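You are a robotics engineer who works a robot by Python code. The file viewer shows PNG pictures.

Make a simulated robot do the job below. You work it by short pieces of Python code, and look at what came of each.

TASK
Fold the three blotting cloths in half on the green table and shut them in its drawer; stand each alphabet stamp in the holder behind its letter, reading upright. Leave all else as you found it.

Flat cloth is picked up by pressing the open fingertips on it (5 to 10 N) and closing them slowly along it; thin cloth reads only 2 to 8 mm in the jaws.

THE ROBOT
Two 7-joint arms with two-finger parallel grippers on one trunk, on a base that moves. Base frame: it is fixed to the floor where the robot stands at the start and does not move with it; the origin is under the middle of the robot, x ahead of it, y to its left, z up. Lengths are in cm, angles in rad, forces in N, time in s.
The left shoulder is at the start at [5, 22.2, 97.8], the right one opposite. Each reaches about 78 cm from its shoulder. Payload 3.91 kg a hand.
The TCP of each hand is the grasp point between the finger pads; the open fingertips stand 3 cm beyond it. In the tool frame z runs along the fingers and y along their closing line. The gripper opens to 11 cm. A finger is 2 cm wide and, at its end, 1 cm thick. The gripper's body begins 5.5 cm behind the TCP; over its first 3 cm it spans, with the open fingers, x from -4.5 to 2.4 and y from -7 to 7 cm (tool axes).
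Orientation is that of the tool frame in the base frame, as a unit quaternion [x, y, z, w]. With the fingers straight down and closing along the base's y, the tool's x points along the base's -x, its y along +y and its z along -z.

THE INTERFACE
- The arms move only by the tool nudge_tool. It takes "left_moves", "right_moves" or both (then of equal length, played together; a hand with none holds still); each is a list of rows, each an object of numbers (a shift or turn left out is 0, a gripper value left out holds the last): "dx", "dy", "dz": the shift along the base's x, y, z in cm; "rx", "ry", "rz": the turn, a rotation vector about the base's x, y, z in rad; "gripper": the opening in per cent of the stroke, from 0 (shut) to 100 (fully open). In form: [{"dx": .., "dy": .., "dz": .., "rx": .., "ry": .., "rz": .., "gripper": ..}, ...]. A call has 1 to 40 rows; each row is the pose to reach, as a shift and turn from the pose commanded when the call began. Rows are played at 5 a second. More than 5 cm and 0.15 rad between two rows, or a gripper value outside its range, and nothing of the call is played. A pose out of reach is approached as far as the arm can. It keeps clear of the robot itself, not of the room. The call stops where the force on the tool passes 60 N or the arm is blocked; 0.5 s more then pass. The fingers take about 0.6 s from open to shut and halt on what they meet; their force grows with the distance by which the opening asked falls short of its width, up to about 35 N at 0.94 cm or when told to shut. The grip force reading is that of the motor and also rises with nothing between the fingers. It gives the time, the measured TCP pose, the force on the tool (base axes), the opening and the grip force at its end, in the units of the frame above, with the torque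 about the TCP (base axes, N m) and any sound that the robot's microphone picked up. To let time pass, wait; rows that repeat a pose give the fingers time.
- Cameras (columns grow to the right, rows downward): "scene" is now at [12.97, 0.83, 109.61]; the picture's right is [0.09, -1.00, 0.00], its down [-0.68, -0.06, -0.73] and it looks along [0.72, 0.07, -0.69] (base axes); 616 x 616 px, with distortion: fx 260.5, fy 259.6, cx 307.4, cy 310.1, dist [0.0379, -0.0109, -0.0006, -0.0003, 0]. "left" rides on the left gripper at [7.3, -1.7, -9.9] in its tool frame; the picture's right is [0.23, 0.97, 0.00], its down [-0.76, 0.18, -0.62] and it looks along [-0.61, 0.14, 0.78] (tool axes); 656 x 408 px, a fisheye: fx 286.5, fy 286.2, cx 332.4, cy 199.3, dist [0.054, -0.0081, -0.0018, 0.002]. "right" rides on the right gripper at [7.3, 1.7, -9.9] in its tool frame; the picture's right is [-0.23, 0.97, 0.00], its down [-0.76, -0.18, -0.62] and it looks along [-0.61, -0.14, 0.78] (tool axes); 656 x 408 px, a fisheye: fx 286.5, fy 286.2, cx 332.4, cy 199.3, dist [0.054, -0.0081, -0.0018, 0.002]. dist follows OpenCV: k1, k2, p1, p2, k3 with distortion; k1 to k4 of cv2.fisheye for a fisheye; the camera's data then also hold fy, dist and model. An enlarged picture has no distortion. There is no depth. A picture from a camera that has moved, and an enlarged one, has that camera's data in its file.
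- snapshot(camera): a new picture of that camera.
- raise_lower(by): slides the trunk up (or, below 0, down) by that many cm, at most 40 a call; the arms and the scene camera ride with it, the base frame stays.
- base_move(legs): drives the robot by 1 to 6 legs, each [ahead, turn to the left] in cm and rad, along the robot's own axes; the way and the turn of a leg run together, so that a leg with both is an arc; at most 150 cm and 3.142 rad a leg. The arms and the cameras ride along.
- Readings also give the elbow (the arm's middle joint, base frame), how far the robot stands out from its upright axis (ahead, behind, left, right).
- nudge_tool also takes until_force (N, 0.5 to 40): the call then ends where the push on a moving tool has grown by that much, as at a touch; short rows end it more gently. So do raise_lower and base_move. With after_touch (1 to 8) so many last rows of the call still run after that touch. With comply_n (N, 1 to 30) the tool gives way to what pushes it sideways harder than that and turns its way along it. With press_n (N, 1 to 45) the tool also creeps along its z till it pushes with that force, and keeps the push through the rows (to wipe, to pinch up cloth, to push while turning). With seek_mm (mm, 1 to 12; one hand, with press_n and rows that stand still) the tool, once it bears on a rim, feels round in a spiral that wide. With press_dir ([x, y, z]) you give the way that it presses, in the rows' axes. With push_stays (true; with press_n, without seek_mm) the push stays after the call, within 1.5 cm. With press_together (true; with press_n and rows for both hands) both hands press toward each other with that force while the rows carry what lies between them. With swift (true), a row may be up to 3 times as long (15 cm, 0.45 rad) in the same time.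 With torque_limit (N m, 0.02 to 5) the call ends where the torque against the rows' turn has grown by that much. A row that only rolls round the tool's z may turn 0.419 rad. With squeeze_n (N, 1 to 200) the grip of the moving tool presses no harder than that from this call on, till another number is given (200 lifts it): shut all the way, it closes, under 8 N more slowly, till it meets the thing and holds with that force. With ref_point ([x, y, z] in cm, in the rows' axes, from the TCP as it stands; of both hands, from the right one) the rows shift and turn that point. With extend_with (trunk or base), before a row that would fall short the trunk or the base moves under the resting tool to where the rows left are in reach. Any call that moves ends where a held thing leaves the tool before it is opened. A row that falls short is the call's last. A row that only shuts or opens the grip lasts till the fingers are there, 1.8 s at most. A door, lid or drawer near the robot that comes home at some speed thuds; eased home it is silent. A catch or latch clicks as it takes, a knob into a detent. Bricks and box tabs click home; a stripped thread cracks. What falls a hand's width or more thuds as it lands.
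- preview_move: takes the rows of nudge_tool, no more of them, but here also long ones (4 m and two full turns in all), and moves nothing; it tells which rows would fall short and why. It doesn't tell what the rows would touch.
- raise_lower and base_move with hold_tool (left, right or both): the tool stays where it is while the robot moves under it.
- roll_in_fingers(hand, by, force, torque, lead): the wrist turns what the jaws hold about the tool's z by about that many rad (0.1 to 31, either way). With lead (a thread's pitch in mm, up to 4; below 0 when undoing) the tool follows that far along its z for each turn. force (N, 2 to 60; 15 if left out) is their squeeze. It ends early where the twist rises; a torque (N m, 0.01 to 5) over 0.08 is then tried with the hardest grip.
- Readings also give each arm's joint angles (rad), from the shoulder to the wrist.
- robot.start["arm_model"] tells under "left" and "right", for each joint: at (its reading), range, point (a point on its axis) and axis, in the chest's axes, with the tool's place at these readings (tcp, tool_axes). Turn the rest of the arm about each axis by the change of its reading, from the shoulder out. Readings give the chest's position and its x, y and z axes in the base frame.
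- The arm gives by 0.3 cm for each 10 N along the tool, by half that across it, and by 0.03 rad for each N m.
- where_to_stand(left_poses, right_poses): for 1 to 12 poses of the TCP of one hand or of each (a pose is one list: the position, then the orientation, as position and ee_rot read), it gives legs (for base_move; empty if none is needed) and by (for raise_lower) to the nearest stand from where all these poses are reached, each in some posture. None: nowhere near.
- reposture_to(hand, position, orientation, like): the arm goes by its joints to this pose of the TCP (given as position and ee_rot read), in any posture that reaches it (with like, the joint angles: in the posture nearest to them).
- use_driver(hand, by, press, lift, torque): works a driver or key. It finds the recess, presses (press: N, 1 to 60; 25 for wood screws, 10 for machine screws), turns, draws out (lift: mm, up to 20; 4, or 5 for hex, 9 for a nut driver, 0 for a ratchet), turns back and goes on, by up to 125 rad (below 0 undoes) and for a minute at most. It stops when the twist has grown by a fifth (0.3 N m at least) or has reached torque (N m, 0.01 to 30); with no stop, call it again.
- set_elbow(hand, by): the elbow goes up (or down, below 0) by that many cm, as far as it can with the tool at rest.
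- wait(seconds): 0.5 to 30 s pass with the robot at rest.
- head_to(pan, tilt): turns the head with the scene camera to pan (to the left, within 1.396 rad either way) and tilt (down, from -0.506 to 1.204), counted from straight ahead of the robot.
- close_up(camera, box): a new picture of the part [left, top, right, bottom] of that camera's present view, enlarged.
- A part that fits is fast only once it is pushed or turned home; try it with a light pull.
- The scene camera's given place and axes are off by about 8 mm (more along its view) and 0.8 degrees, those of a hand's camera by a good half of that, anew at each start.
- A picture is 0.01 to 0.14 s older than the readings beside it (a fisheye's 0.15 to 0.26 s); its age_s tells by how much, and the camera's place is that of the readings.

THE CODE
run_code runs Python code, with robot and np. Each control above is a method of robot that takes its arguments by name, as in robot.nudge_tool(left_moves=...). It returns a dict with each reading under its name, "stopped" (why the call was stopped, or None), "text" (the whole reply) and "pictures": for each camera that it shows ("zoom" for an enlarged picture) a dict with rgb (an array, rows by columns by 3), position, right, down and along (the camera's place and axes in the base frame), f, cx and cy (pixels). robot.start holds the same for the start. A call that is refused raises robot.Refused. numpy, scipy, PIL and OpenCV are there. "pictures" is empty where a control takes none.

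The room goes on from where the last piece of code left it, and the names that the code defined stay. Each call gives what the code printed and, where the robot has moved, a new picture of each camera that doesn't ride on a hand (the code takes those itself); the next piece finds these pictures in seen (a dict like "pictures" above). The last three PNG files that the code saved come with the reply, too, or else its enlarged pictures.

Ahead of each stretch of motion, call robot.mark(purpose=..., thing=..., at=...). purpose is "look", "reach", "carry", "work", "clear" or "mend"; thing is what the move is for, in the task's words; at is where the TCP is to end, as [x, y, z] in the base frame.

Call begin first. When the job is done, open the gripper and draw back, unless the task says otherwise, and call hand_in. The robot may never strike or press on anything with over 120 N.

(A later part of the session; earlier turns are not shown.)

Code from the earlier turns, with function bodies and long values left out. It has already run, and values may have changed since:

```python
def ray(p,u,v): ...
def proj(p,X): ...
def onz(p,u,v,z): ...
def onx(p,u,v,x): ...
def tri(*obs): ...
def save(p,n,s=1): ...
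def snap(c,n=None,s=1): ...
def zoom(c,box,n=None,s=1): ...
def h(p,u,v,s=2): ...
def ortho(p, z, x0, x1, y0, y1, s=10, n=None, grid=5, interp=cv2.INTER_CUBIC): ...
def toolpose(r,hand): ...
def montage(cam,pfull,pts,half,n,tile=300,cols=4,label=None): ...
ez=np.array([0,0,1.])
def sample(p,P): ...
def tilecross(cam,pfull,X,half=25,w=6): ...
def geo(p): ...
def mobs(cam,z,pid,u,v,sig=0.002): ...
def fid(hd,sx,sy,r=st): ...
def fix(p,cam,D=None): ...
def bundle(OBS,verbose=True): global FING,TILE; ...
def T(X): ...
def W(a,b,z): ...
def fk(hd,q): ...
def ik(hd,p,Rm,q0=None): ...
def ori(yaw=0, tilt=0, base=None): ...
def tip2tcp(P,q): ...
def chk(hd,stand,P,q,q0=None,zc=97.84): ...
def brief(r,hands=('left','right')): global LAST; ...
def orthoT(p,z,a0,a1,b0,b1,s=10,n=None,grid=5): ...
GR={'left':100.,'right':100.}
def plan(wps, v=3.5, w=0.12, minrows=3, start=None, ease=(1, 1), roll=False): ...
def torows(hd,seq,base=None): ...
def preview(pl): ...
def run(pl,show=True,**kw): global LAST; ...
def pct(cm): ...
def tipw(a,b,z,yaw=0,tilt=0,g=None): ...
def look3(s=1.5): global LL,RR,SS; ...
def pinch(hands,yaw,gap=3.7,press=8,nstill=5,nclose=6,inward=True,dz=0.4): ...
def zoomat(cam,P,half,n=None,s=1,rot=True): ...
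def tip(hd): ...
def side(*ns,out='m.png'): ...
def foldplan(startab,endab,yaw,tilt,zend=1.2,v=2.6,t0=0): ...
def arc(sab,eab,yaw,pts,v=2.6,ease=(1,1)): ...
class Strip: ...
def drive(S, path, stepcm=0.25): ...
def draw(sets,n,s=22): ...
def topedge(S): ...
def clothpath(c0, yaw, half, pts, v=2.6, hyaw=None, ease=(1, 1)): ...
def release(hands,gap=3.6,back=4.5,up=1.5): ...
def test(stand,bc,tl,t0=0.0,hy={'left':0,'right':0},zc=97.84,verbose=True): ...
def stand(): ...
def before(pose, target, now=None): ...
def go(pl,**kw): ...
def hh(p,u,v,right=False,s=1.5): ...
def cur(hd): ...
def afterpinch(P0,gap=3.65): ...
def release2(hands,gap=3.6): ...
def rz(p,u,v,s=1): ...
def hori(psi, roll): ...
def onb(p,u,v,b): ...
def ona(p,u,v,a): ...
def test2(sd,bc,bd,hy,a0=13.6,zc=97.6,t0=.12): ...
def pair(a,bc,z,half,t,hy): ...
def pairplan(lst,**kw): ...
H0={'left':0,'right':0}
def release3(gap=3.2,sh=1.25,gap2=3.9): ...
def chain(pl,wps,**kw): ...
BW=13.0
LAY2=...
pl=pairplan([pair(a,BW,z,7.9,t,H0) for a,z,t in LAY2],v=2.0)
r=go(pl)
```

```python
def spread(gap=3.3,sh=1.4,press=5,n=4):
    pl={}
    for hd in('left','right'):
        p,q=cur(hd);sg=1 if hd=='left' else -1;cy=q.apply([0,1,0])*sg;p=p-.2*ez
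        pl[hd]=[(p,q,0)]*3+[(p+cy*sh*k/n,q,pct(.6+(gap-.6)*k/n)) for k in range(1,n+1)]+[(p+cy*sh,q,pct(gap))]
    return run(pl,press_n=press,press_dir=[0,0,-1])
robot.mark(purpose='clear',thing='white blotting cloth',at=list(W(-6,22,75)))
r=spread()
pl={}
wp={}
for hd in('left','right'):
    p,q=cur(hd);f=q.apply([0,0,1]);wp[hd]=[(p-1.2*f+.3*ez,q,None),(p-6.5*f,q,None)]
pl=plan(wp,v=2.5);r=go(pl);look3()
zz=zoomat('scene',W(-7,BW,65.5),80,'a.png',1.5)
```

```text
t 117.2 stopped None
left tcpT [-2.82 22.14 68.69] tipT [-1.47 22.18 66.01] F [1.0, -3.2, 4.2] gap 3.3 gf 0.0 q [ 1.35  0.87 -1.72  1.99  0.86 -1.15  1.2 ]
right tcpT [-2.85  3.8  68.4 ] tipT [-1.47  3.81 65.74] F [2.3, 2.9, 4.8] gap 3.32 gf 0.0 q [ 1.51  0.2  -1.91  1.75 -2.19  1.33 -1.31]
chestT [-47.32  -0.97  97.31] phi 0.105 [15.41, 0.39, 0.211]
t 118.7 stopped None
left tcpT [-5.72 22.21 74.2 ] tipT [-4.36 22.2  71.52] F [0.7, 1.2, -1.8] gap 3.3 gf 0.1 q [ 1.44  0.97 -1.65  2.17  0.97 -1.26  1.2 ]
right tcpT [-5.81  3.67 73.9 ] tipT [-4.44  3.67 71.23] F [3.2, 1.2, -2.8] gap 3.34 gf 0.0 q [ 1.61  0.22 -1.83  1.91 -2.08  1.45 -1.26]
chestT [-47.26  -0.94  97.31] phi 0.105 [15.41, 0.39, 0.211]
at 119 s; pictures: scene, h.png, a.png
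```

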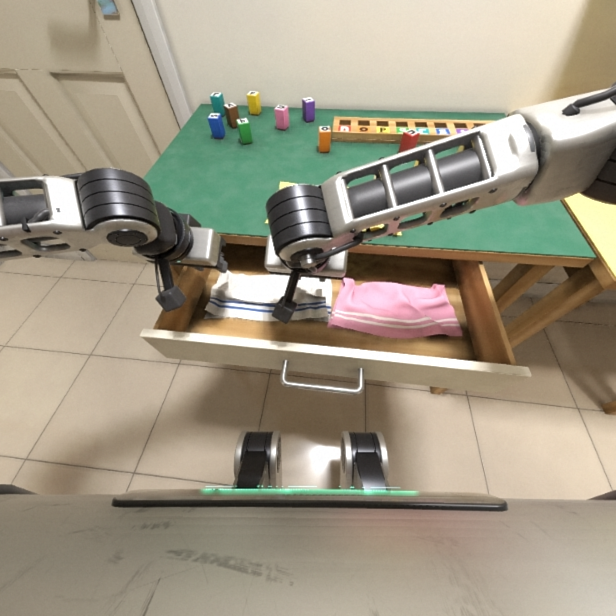

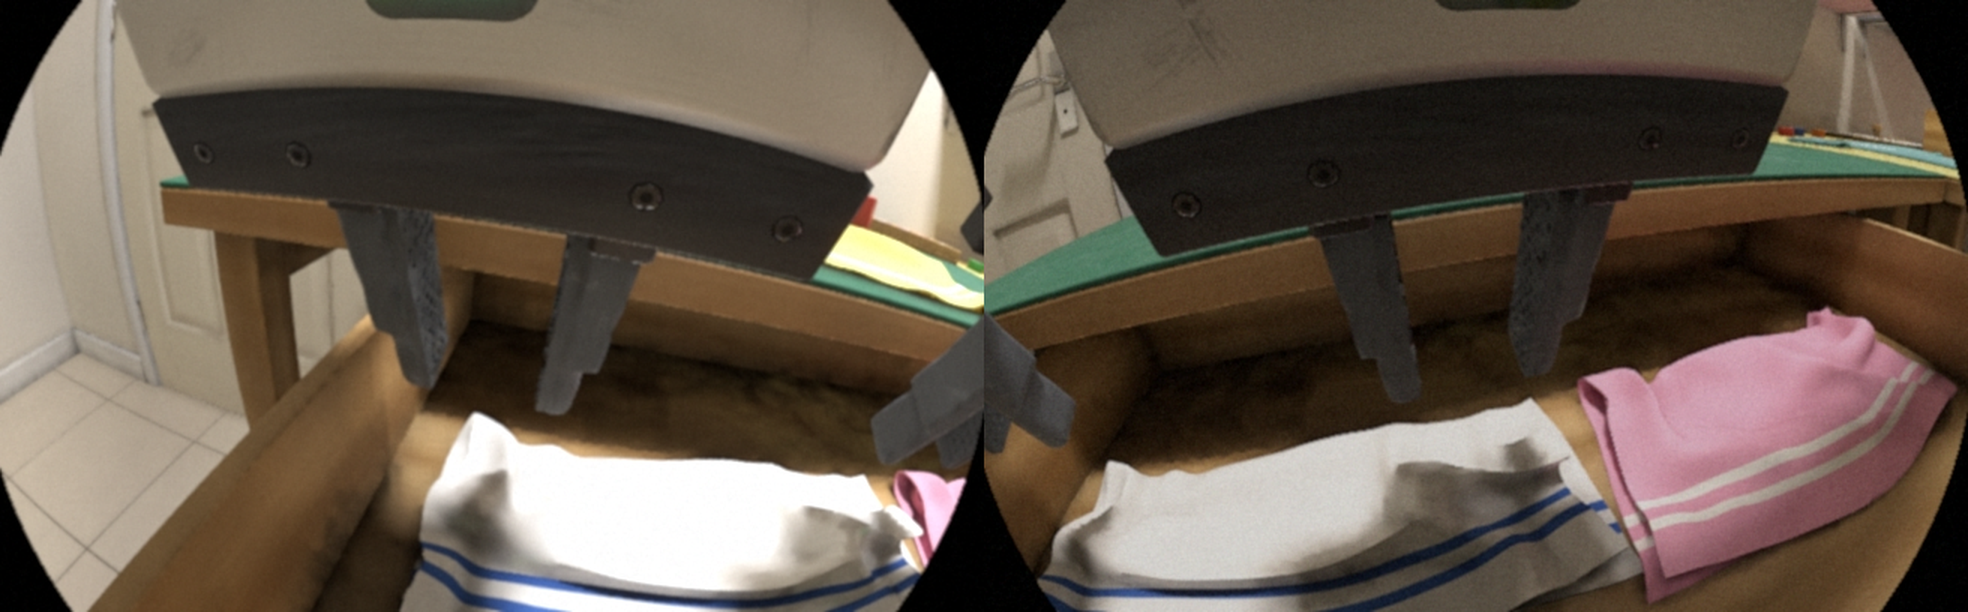

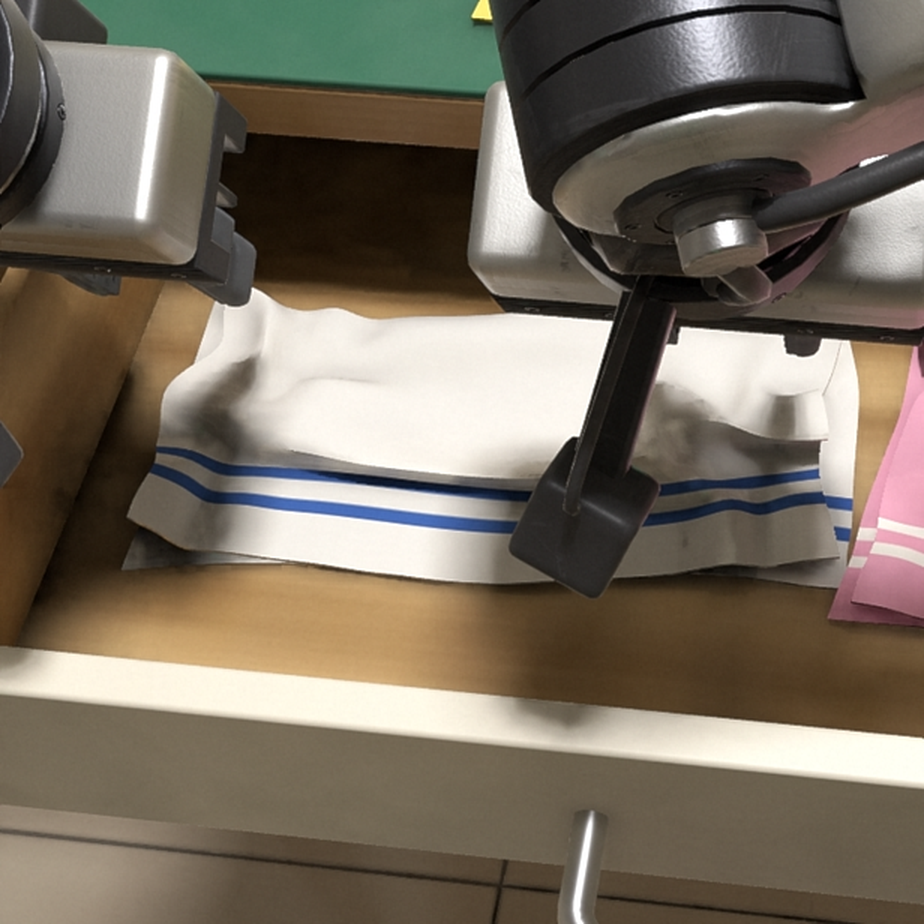

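```python
za=zoomat('left',W(-5,16,65.5),175,'t1.png');zb=zoomat('right',W(-5,6,65.5),175,'t2.png');side('t1.png','t2.png')
orthoT(zz,65.6,-16,4,-4,28,30,'b.png',grid=2);
```

```text
at 119 s; pictures: m.png, b.png
```

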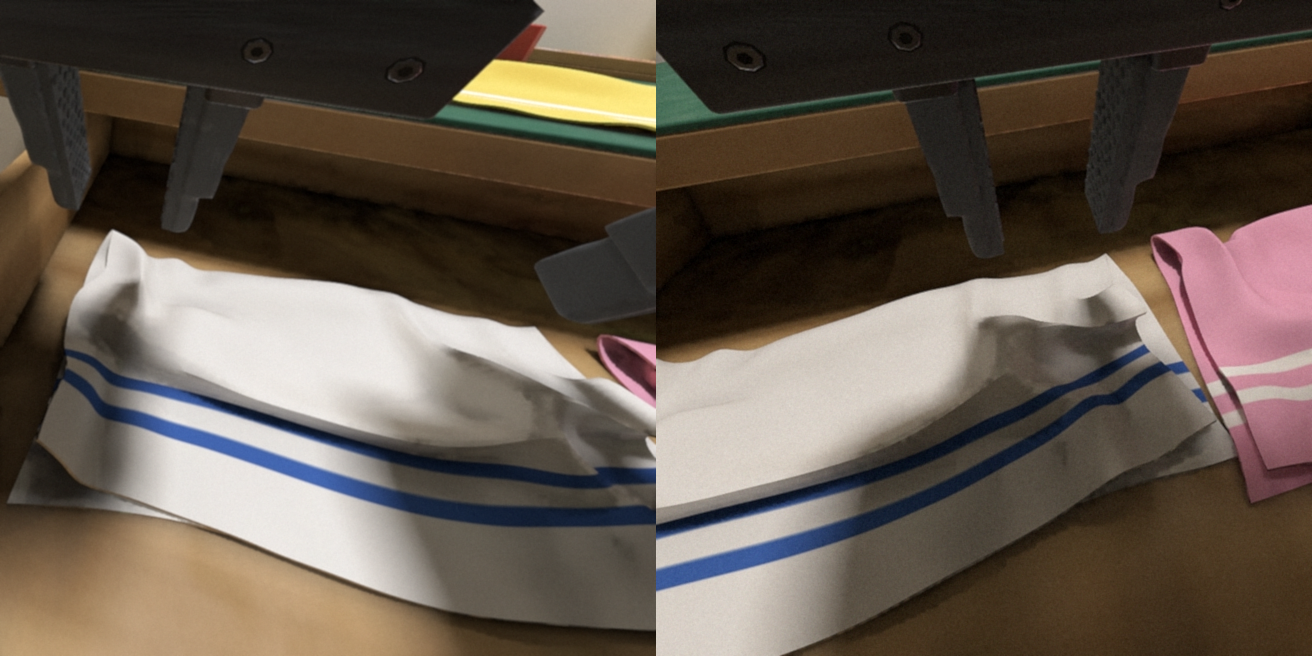

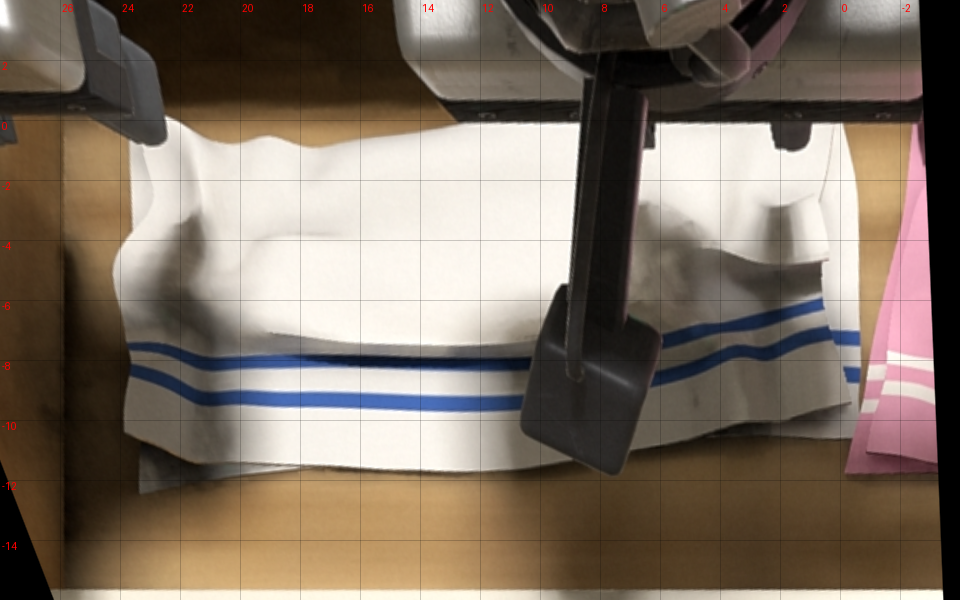

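```python
X,e=tri(rz(za,114,231),hh(RR,1113,462,True));print('white left crease top',T(X),e)
X,e=tri(rz(za,537,327),rz(zb,451,256));print('white right crease',T(X),e)
X,e=tri(rz(za,447,344),rz(zb,330,317));print('white ridge',T(X),e)
X,e=tri(rz(za,598,338),rz(zb,497,235));print('pink left crease',T(X),e)
X,e=tri(rz(za,9,503),h(zz,122,569,1.5));print('white bottom L',T(X),e)
X,e=tri(rz(za,37,442),h(zz,128,517,1.5));print('white top L',T(X),e)
X,e=tri(rz(zb,559,421),h(zz,838,558,1.5));print('white top R',T(X),e)
zp1=zoomat('scene',W(-3,-19,66),45,'t1.png');zp2=zoomat('right',W(-3,-19,66),50,'t2.png');side('t1.png','t2.png')
```

```text
white left crease top [-0.35 22.98 66.31] [0.08, 0.08]
white right crease [ 0.24 -0.06 65.46] [0.14, 0.14]
white ridge [-3.19  6.7  66.29] [0.1, 0.1]
pink left crease [ 0.51 -2.94 65.69] [0.1, 0.1]
white bottom L [-12.23  23.5   65.24] [0.02, 0.02]
white top L [-11.33  22.97  67.11] [0.03, 0.03]
white top R [-9.58 -0.33 65.66] [0.07, 0.07]
at 119 s; pictures: m.png
```

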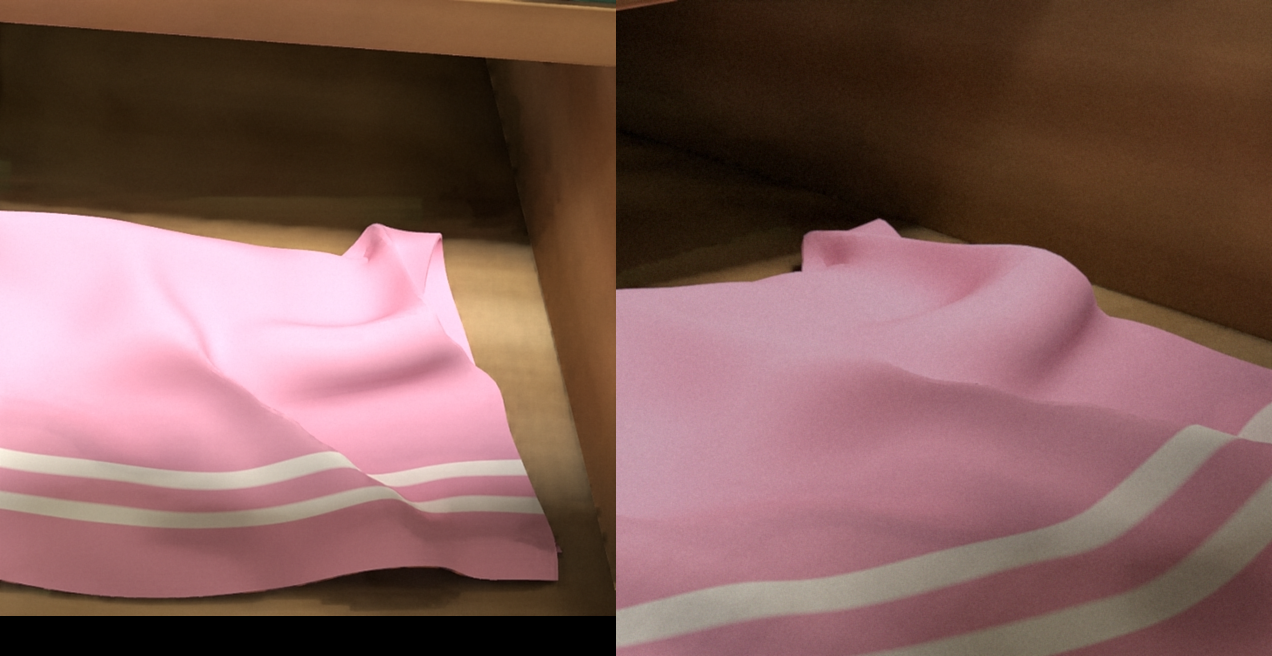

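```python
pl=plan({'left':[tipw(-4.8,18.4,68.5,0,.45),tipw(-4.6,18.2,66.3,0,.45)],'right':[tipw(-3.8,3.7,68.5,0,.45),tipw(-3.2,3.7,66.3,0,.45)]},v=2.5)
robot.mark(purpose='mend',thing='white blotting cloth',at=list(W(-1.5,3.7,68.3)))
r=go(pl)
n=6
pl={'left':[tipw(-4.6,18.2,66.0,0,.45,GR['left'])]*3+[tipw(-4.6+1.9*k/n,18.2,66.0,0,.45,GR['left']) for k in range(1,n+1)],
    'right':[tipw(-3.2,3.7,66.0,0,.45,GR['right'])]*3+[tipw(-3.2+3.2*k/n,3.7,66.0+.14*k/n,0,.45+.16*k/n,GR['right']) for k in range(1,n+1)]}
r=go(pl,press_n=4,press_dir=[0,0,-1])
wp={}
for hd in('left','right'):
    p,q=cur(hd);f=q.apply([0,0,1]);wp[hd]=[(p-.8*f+.8*ez,q,None),(p-5*f+1*ez,q,None)]
r=go(plan(wp,v=2.5));look3()
za=zoomat('left',W(-5,14,65.5),175,'t1.png');zb=zoomat('right',W(-5,6,65.5),175,'t2.png');side('t1.png','t2.png')
zz=zoomat('scene',W(-7,BW,65.5),80);orthoT(zz,65.6,-16,4,-4,28,30,'b.png',grid=2);
```

```text
t 120.1 stopped None
left tcpT [-5.87 18.19 68.94] tipT [-4.56 18.2  66.24] F [2.1, -0.2, 0.2] gap 3.3 gf 0.3 q [ 1.34  0.81 -1.72  2.1   0.82 -1.25  1.34]
right tcpT [-4.49  3.72 68.99] tipT [-3.18  3.71 66.29] F [2.3, -0.5, -1.2] gap 3.34 gf 0.1 q [ 1.52  0.2  -1.9   1.8  -2.15  1.36 -1.28]
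chestT [-47.27  -0.94  97.32] phi 0.105 [15.41, 0.39, 0.211]
t 122.4 stopped None
left tcpT [-4.08 18.2  68.38] tipT [-2.78 18.19 65.68] F [-2.7, 1.9, 5.6] gap 3.3 gf 0.0 q [ 1.33  0.78 -1.71  2.02  0.84 -1.22  1.29]
right tcpT [-1.75  3.75 68.32] tipT [-0.05  3.74 65.85] F [0.5, -0.6, 2.6] gap 3.28 gf 0.5 q [ 1.51  0.18 -1.96  1.76 -2.32  1.35 -1.22]
chestT [-47.32  -0.95  97.32] phi 0.105 [15.41, 0.39, 0.211]
t 123.7 stopped None
left tcpT [-6.25 18.18 73.67] tipT [-4.95 18.17 70.96] F [0.4, 1.8, -1.2] gap 3.3 gf 0.1 q [ 1.41  0.84 -1.64  2.16  0.95 -1.34  1.3 ]
right tcpT [-4.53  3.65 73.18] tipT [-2.83  3.64 70.71] F [1.4, -0.4, -3.0] gap 3.28 gf 0.0 q [ 1.6   0.2  -1.89  1.92 -2.23  1.47 -1.18]
chestT [-47.27  -0.94  97.32] phi 0.105 [15.41, 0.39, 0.211]
at 124 s; pictures: scene, h.png, m.png, b.png
```

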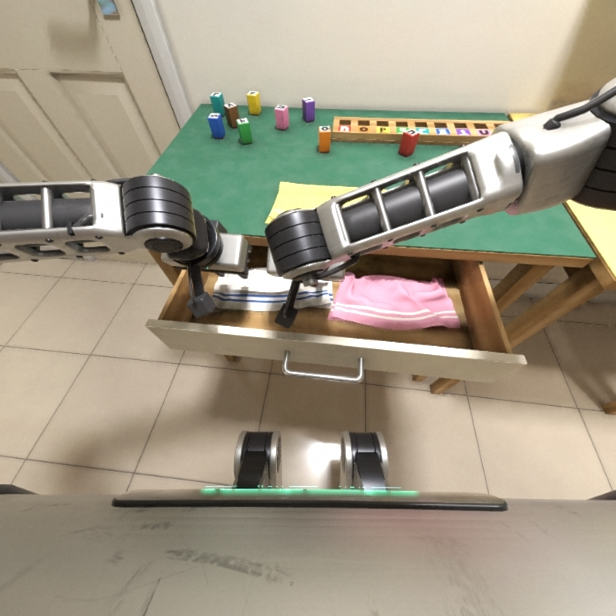

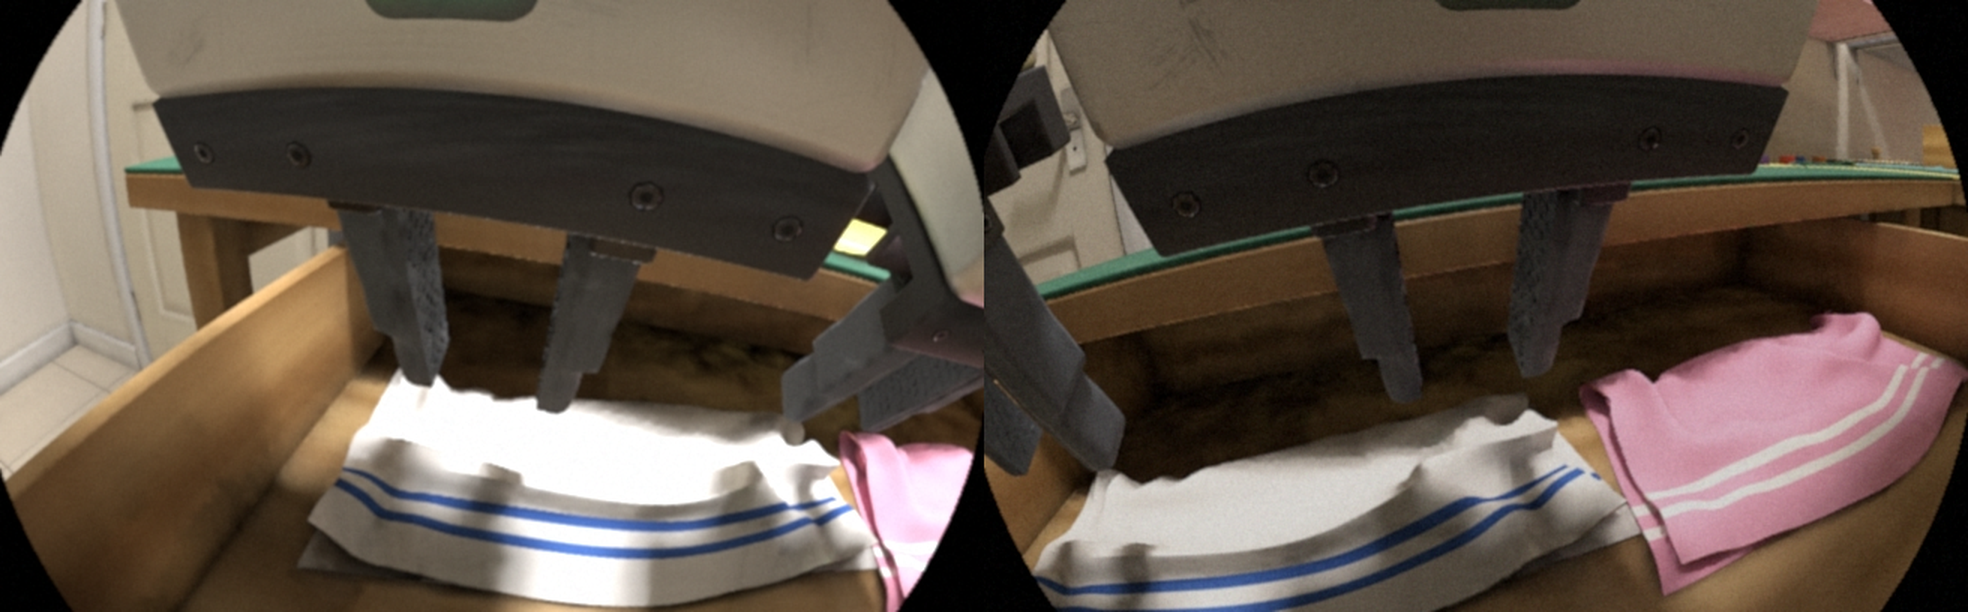

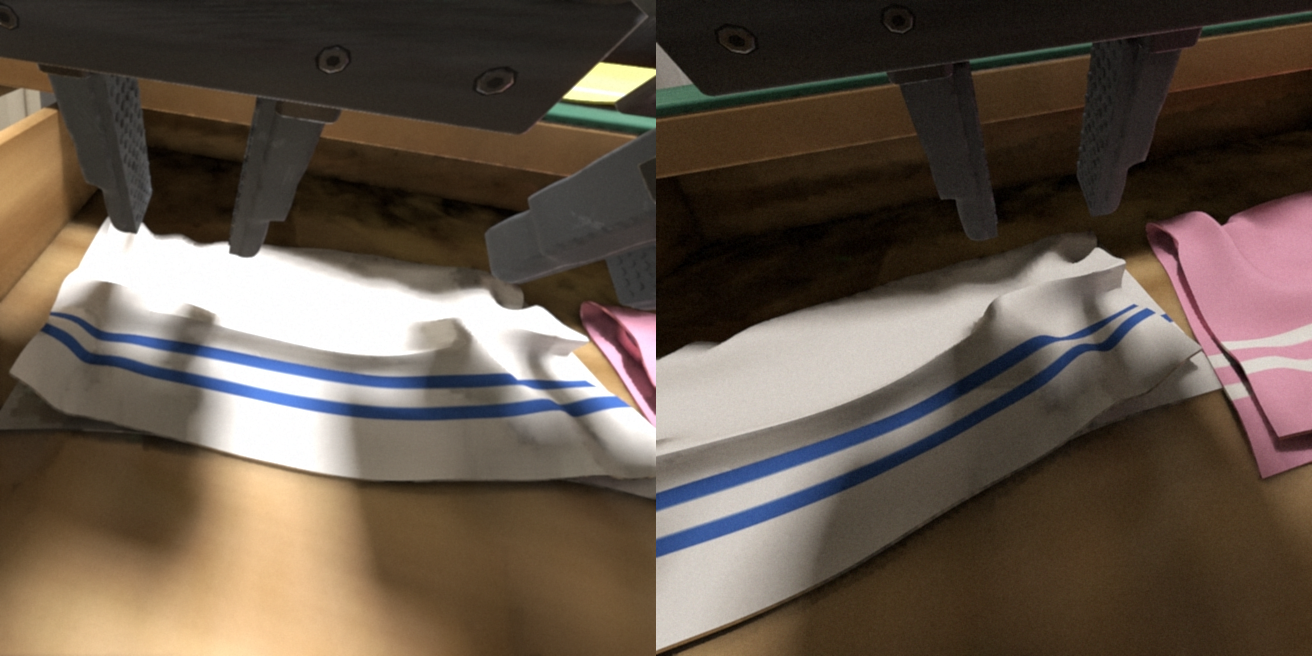

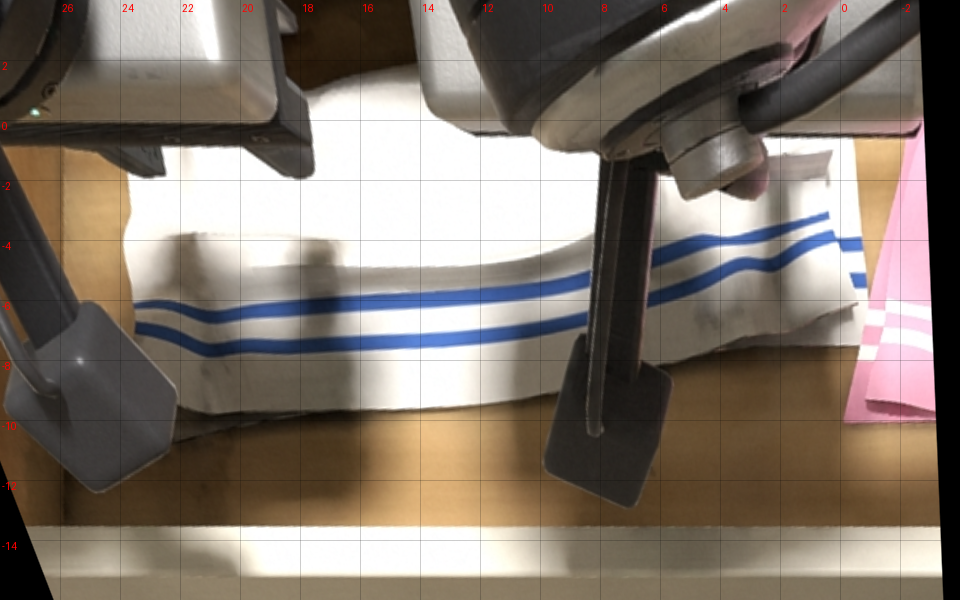

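```python
tg=(-45.8,-.86,0)
wl=before(tipw(10,9.2,82,-.03,0.15,pct(3.7)),tg);wr=before(tipw(9.4,-9.6,82,-.03,0.15,pct(3.7)),tg)
print(T(wl[0]),T(wr[0]))
pl=plan({'left':[tipw(-5.5,17.8,76,0,.38),tipw(-3,16.6,81,.03,.27),wl],'right':[tipw(-5,2.6,76,0,.45),tipw(-3,.5,81,.03,.3),wr]})
print(max(T(x[0]+x[1].apply([-4.5,0,-5.5]))[0] for hd in pl for x in pl[hd] if (x[0]+x[1].apply([-4.5,0,-5.5]))[2]<78) if False else '')
robot.mark(purpose='reach',thing='yellow blotting cloth',at=list(W(14,9.2,79.5)))
r=go(pl)
r=robot.base_move(legs=[[1.5,-.105]]);brief(r)
look3()
za=zoomat('left',W(10,4,76.5),170);zb=zoomat('right',W(10,-4,76.5),170)
orthoT(za,76.9,-2,19,-16,16,25,'t1.png',grid=2);orthoT(zb,76.9,-2,19,-16,16,25,'t2.png',grid=2);side('t1.png','t2.png')
zz=zoomat('scene',W(-4,0,65.5),135,'a.png',2);orthoT(zz,65.6,-14,6,-28,28,24,'b.png',grid=2);
```

```text
[ 6.71 14.9  84.97] [ 8.1  -3.85 84.97]

t 126.2 stopped None
left tcpT [ 6.73 14.97 84.93] tipT [ 7.18 15.01 81.96] F [-1.8, 2.3, 0.1] gap 3.59 gf 0.0 q [ 1.65  0.38 -1.48  1.27  1.49 -1.62  0.87]
right tcpT [ 8.07 -3.84 84.96] tipT [ 8.53 -3.81 81.99] F [2.6, -0.3, -2.0] gap 3.57 gf 0.2 q [ 1.72  0.35 -1.59  1.29 -1.57  1.56 -2.18]
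chestT [-47.27  -0.94  97.08] phi 0.105 [15.41, 0.39, 0.211]
t 127.3 stopped None
left tcpT [ 9.61  9.28 84.97] tipT [10.06  9.27 82.  ] F [-0.1, 0.8, 0.0] gap 3.59 gf 0.1 q [ 1.65  0.38 -1.48  1.27  1.49 -1.62  0.87]
right tcpT [ 8.94 -9.48 84.97] tipT [ 9.4  -9.49 82.01] F [2.5, -1.3, -1.8] gap 3.57 gf 0.0 q [ 1.72  0.35 -1.59  1.29 -1.57  1.56 -2.17]
chestT [-45.77  -0.83  97.08] phi 0.0 [16.6, 0.82, 0.107]
at 127 s; pictures: scene, m.png, a.png, b.png
```

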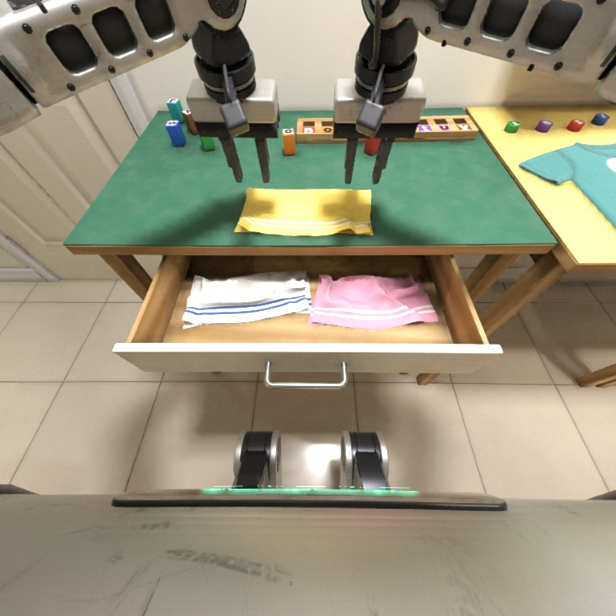

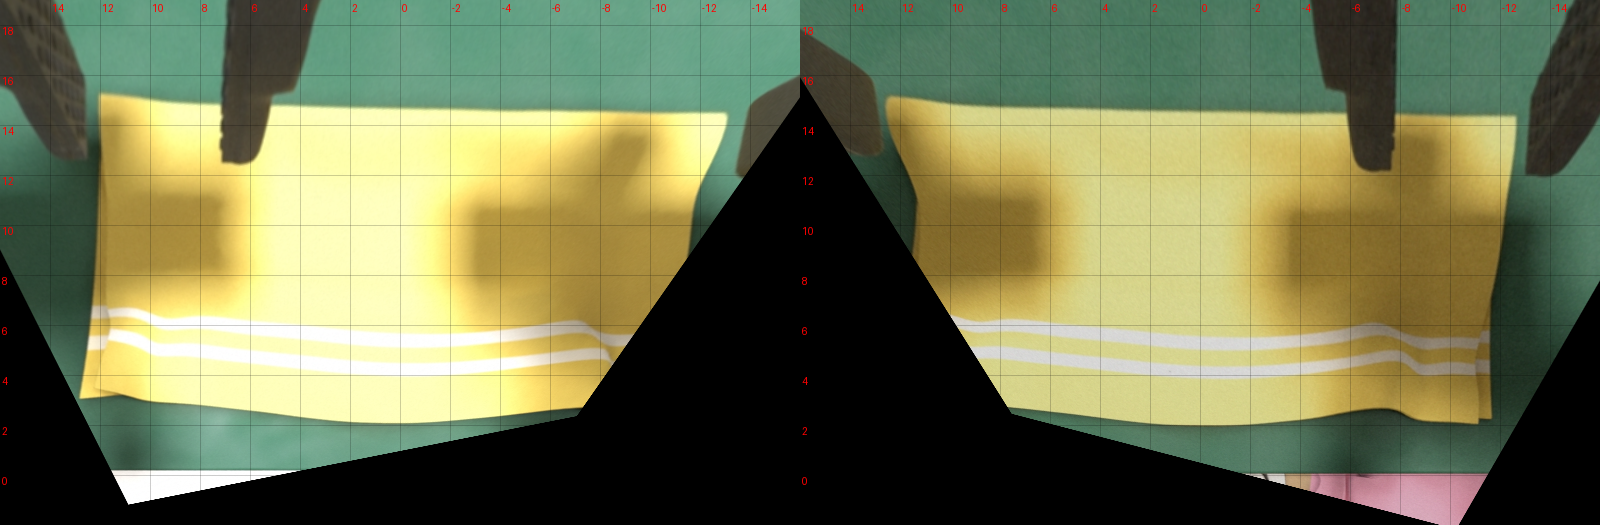

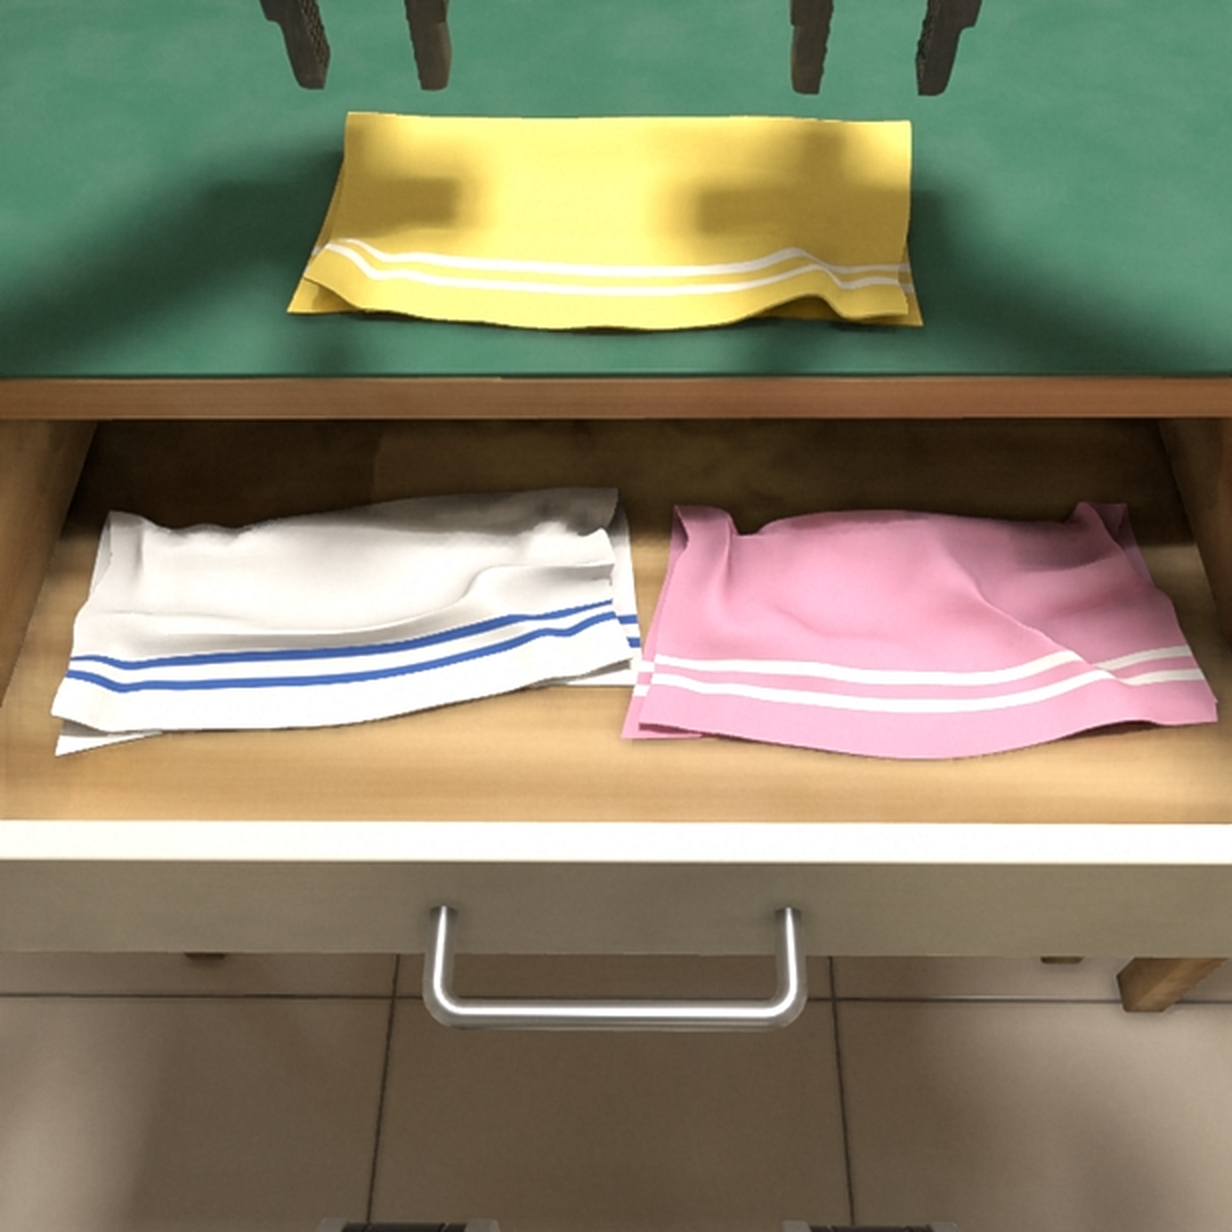

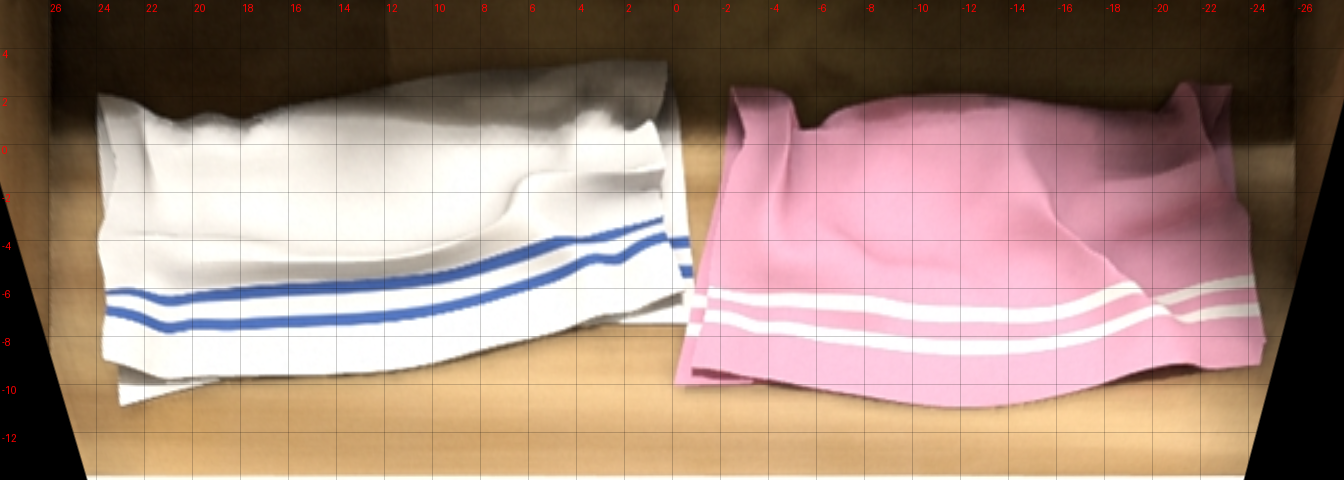

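```python
HYy={'left':-.025,'right':-.025}
pl=plan({'left':[tipw(13.2,9.15,79.3,-.025,.12),tipw(14.0,9.15,77.0,-.025,.1)],'right':[tipw(12.8,-9.65,79.3,-.025,.12),tipw(13.55,-9.65,77.0,-.025,.1)]})
r=go(pl)
P0={hd:cur(hd) for hd in('left','right')}
robot.mark(purpose='work',thing='yellow blotting cloth',at=list(W(13.7,7.5,79.3)))
r=pinch(['left','right'],0,gap=3.7,nstill=4);afterpinch(P0,3.7)
look3()
zoomat('left',tip('left'),80,'t1.png');zoomat('right',tip('right'),80,'t2.png');side('t1.png','t2.png')
```

```text
t 128.6 stopped None
left tcpT [13.71  9.15 80.03] tipT [14.02  9.15 77.05] F [-0.1, 0.9, 0.2] gap 3.59 gf 0.1 q [ 1.57  0.23 -1.49  0.94  1.46 -1.55  0.68]
right tcpT [13.23 -9.65 79.96] tipT [13.53 -9.66 76.98] F [1.4, 1.4, -0.4] gap 3.57 gf 0.2 q [ 1.62  0.22 -1.61  0.96 -1.58  1.5  -2.38]
chestT [-45.77  -0.83  97.09] phi -0.0 [16.61, 0.82, 0.107]
t 131.6 stopped None
left tcpT [13.73  7.73 79.26] tipT [14.04  7.74 76.28] F [-0.4, 6.5, 8.4] gap 0.21 gf 34.7 q [ 1.55  0.19 -1.49  0.9   1.44 -1.55  0.69]
right tcpT [13.4  -8.34 79.2 ] tipT [13.71 -8.37 76.22] F [2.4, -8.6, 8.0] gap 0.61 gf 12.4 q [ 1.61  0.17 -1.62  0.91 -1.59  1.49 -2.37]
chestT [-45.89  -0.84  97.09] phi -0.0 [16.61, 0.82, 0.107]
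at 132 s; pictures: scene, h.png, m.png
```

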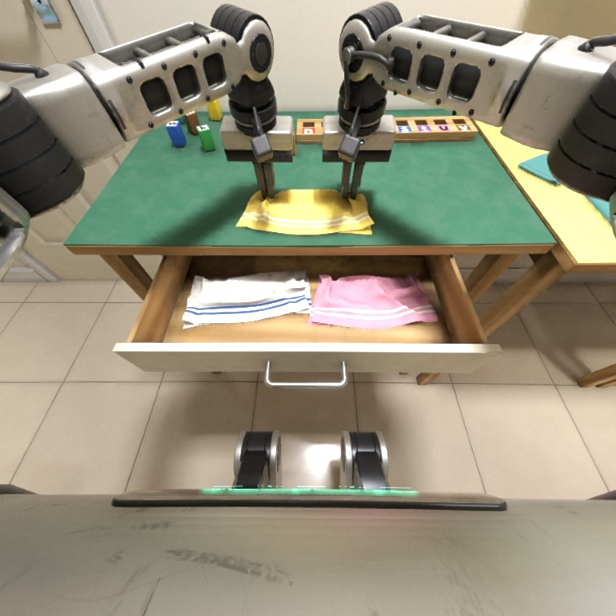

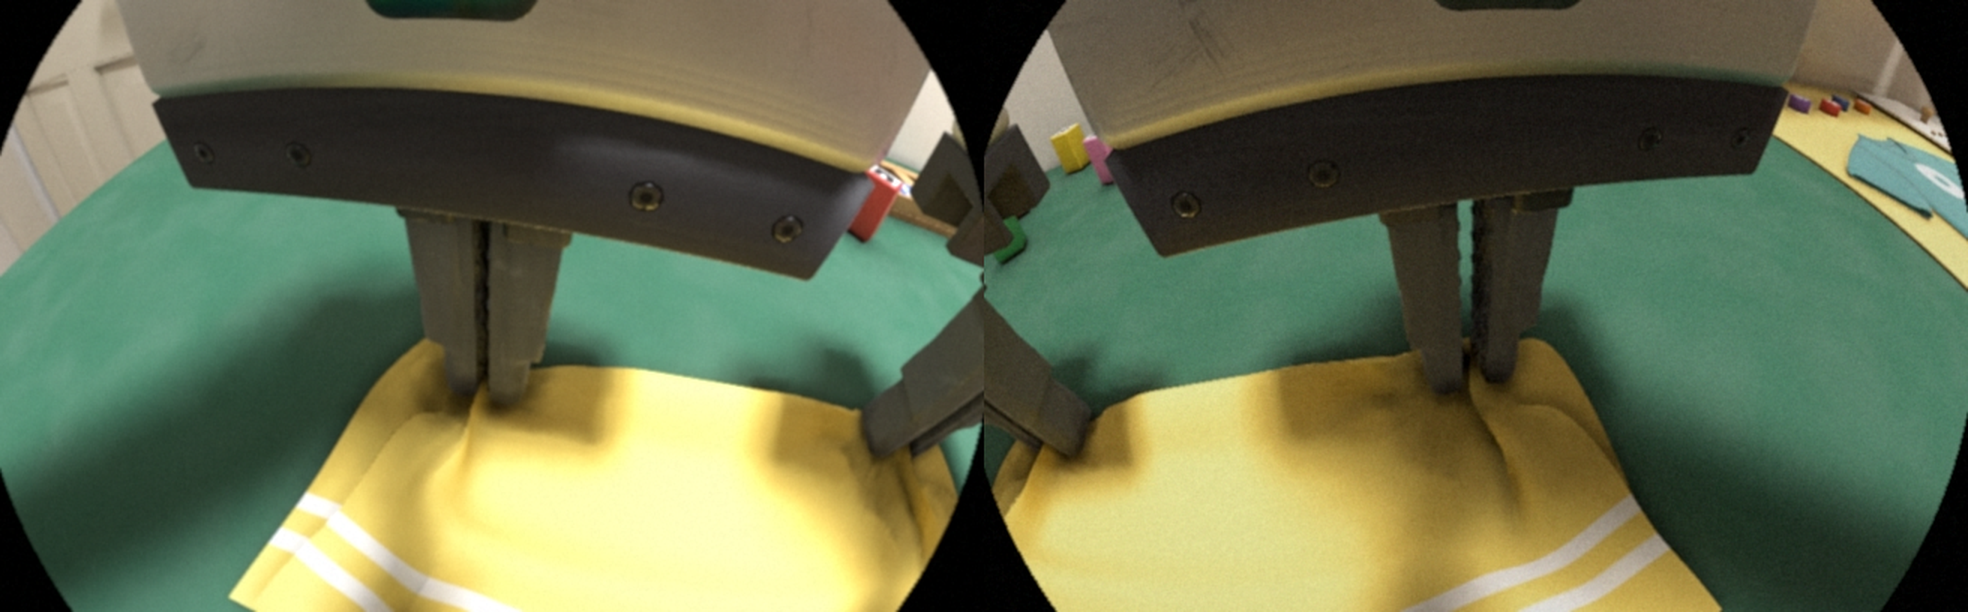

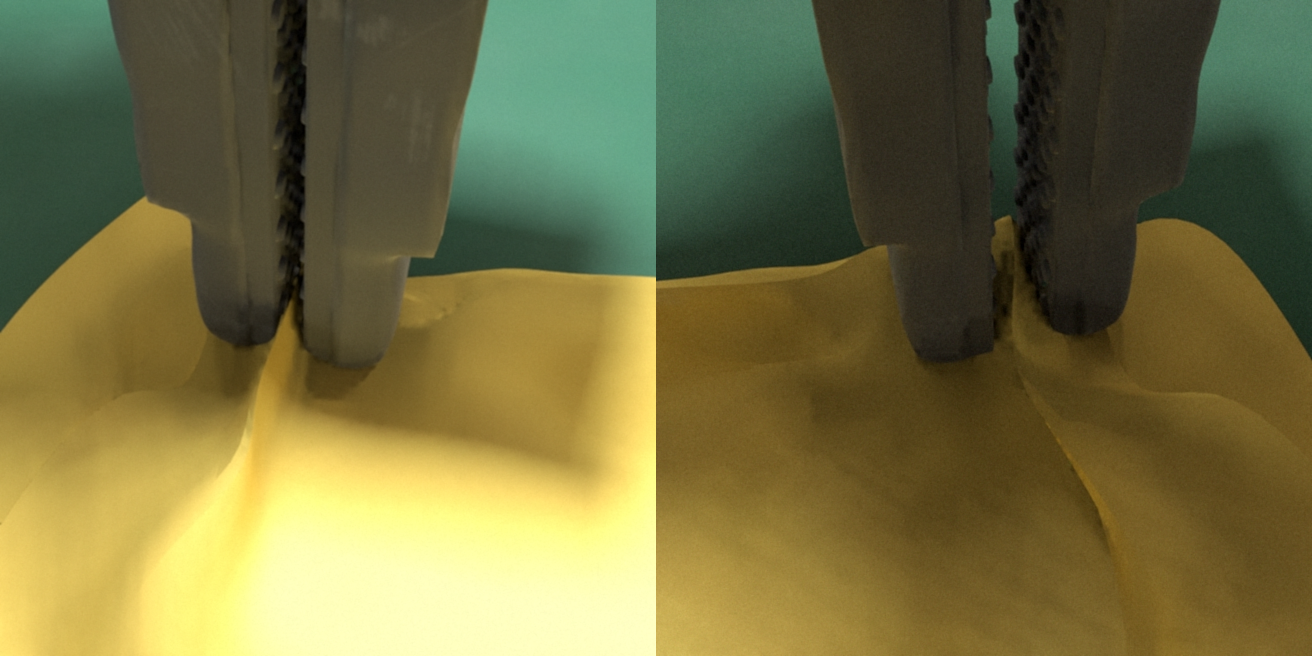

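```python
pl=pairplan([pair(12.8,-.27,79.5,7.8,.1,HYy),pair(9,-.2,85,7.9,.1,HYy),pair(2.5,-.2,89.8,7.9,.14,H0),pair(-7.5,-.2,88.5,7.9,.22,H0),pair(-9.8,-.2,84,7.9,.27,H0),pair(-10.4,-.2,80.2,7.9,.27,H0)],v=2.4)
robot.mark(purpose='carry',thing='yellow blotting cloth',at=list(W(-1.9,7.7,69.6)))
r=go(pl);look3()
zz=zoomat('scene',W(-11,0,72),100,'a.png',1.5)
```

```text
t 136.3 stopped None
left tcpT [-11.1   7.7  82.9] tipT [-10.31   7.71  80.01] F [-0.7, 1.9, 0.6] gap 0.21 gf 35.1 q [ 1.68  0.59 -1.51  2.26  1.45 -1.64  1.66]
right tcpT [-11.06  -8.12  82.76] tipT [-10.28  -8.13  79.86] F [4.5, 0.4, -1.1] gap 0.21 gf 34.9 q [ 1.76  0.55 -1.6   2.24 -1.66  1.56 -1.45]
chestT [-45.76  -0.83  97.07] phi -0.0 [16.61, 0.82, 0.107]
at 137 s; pictures: scene, h.png, a.png
```

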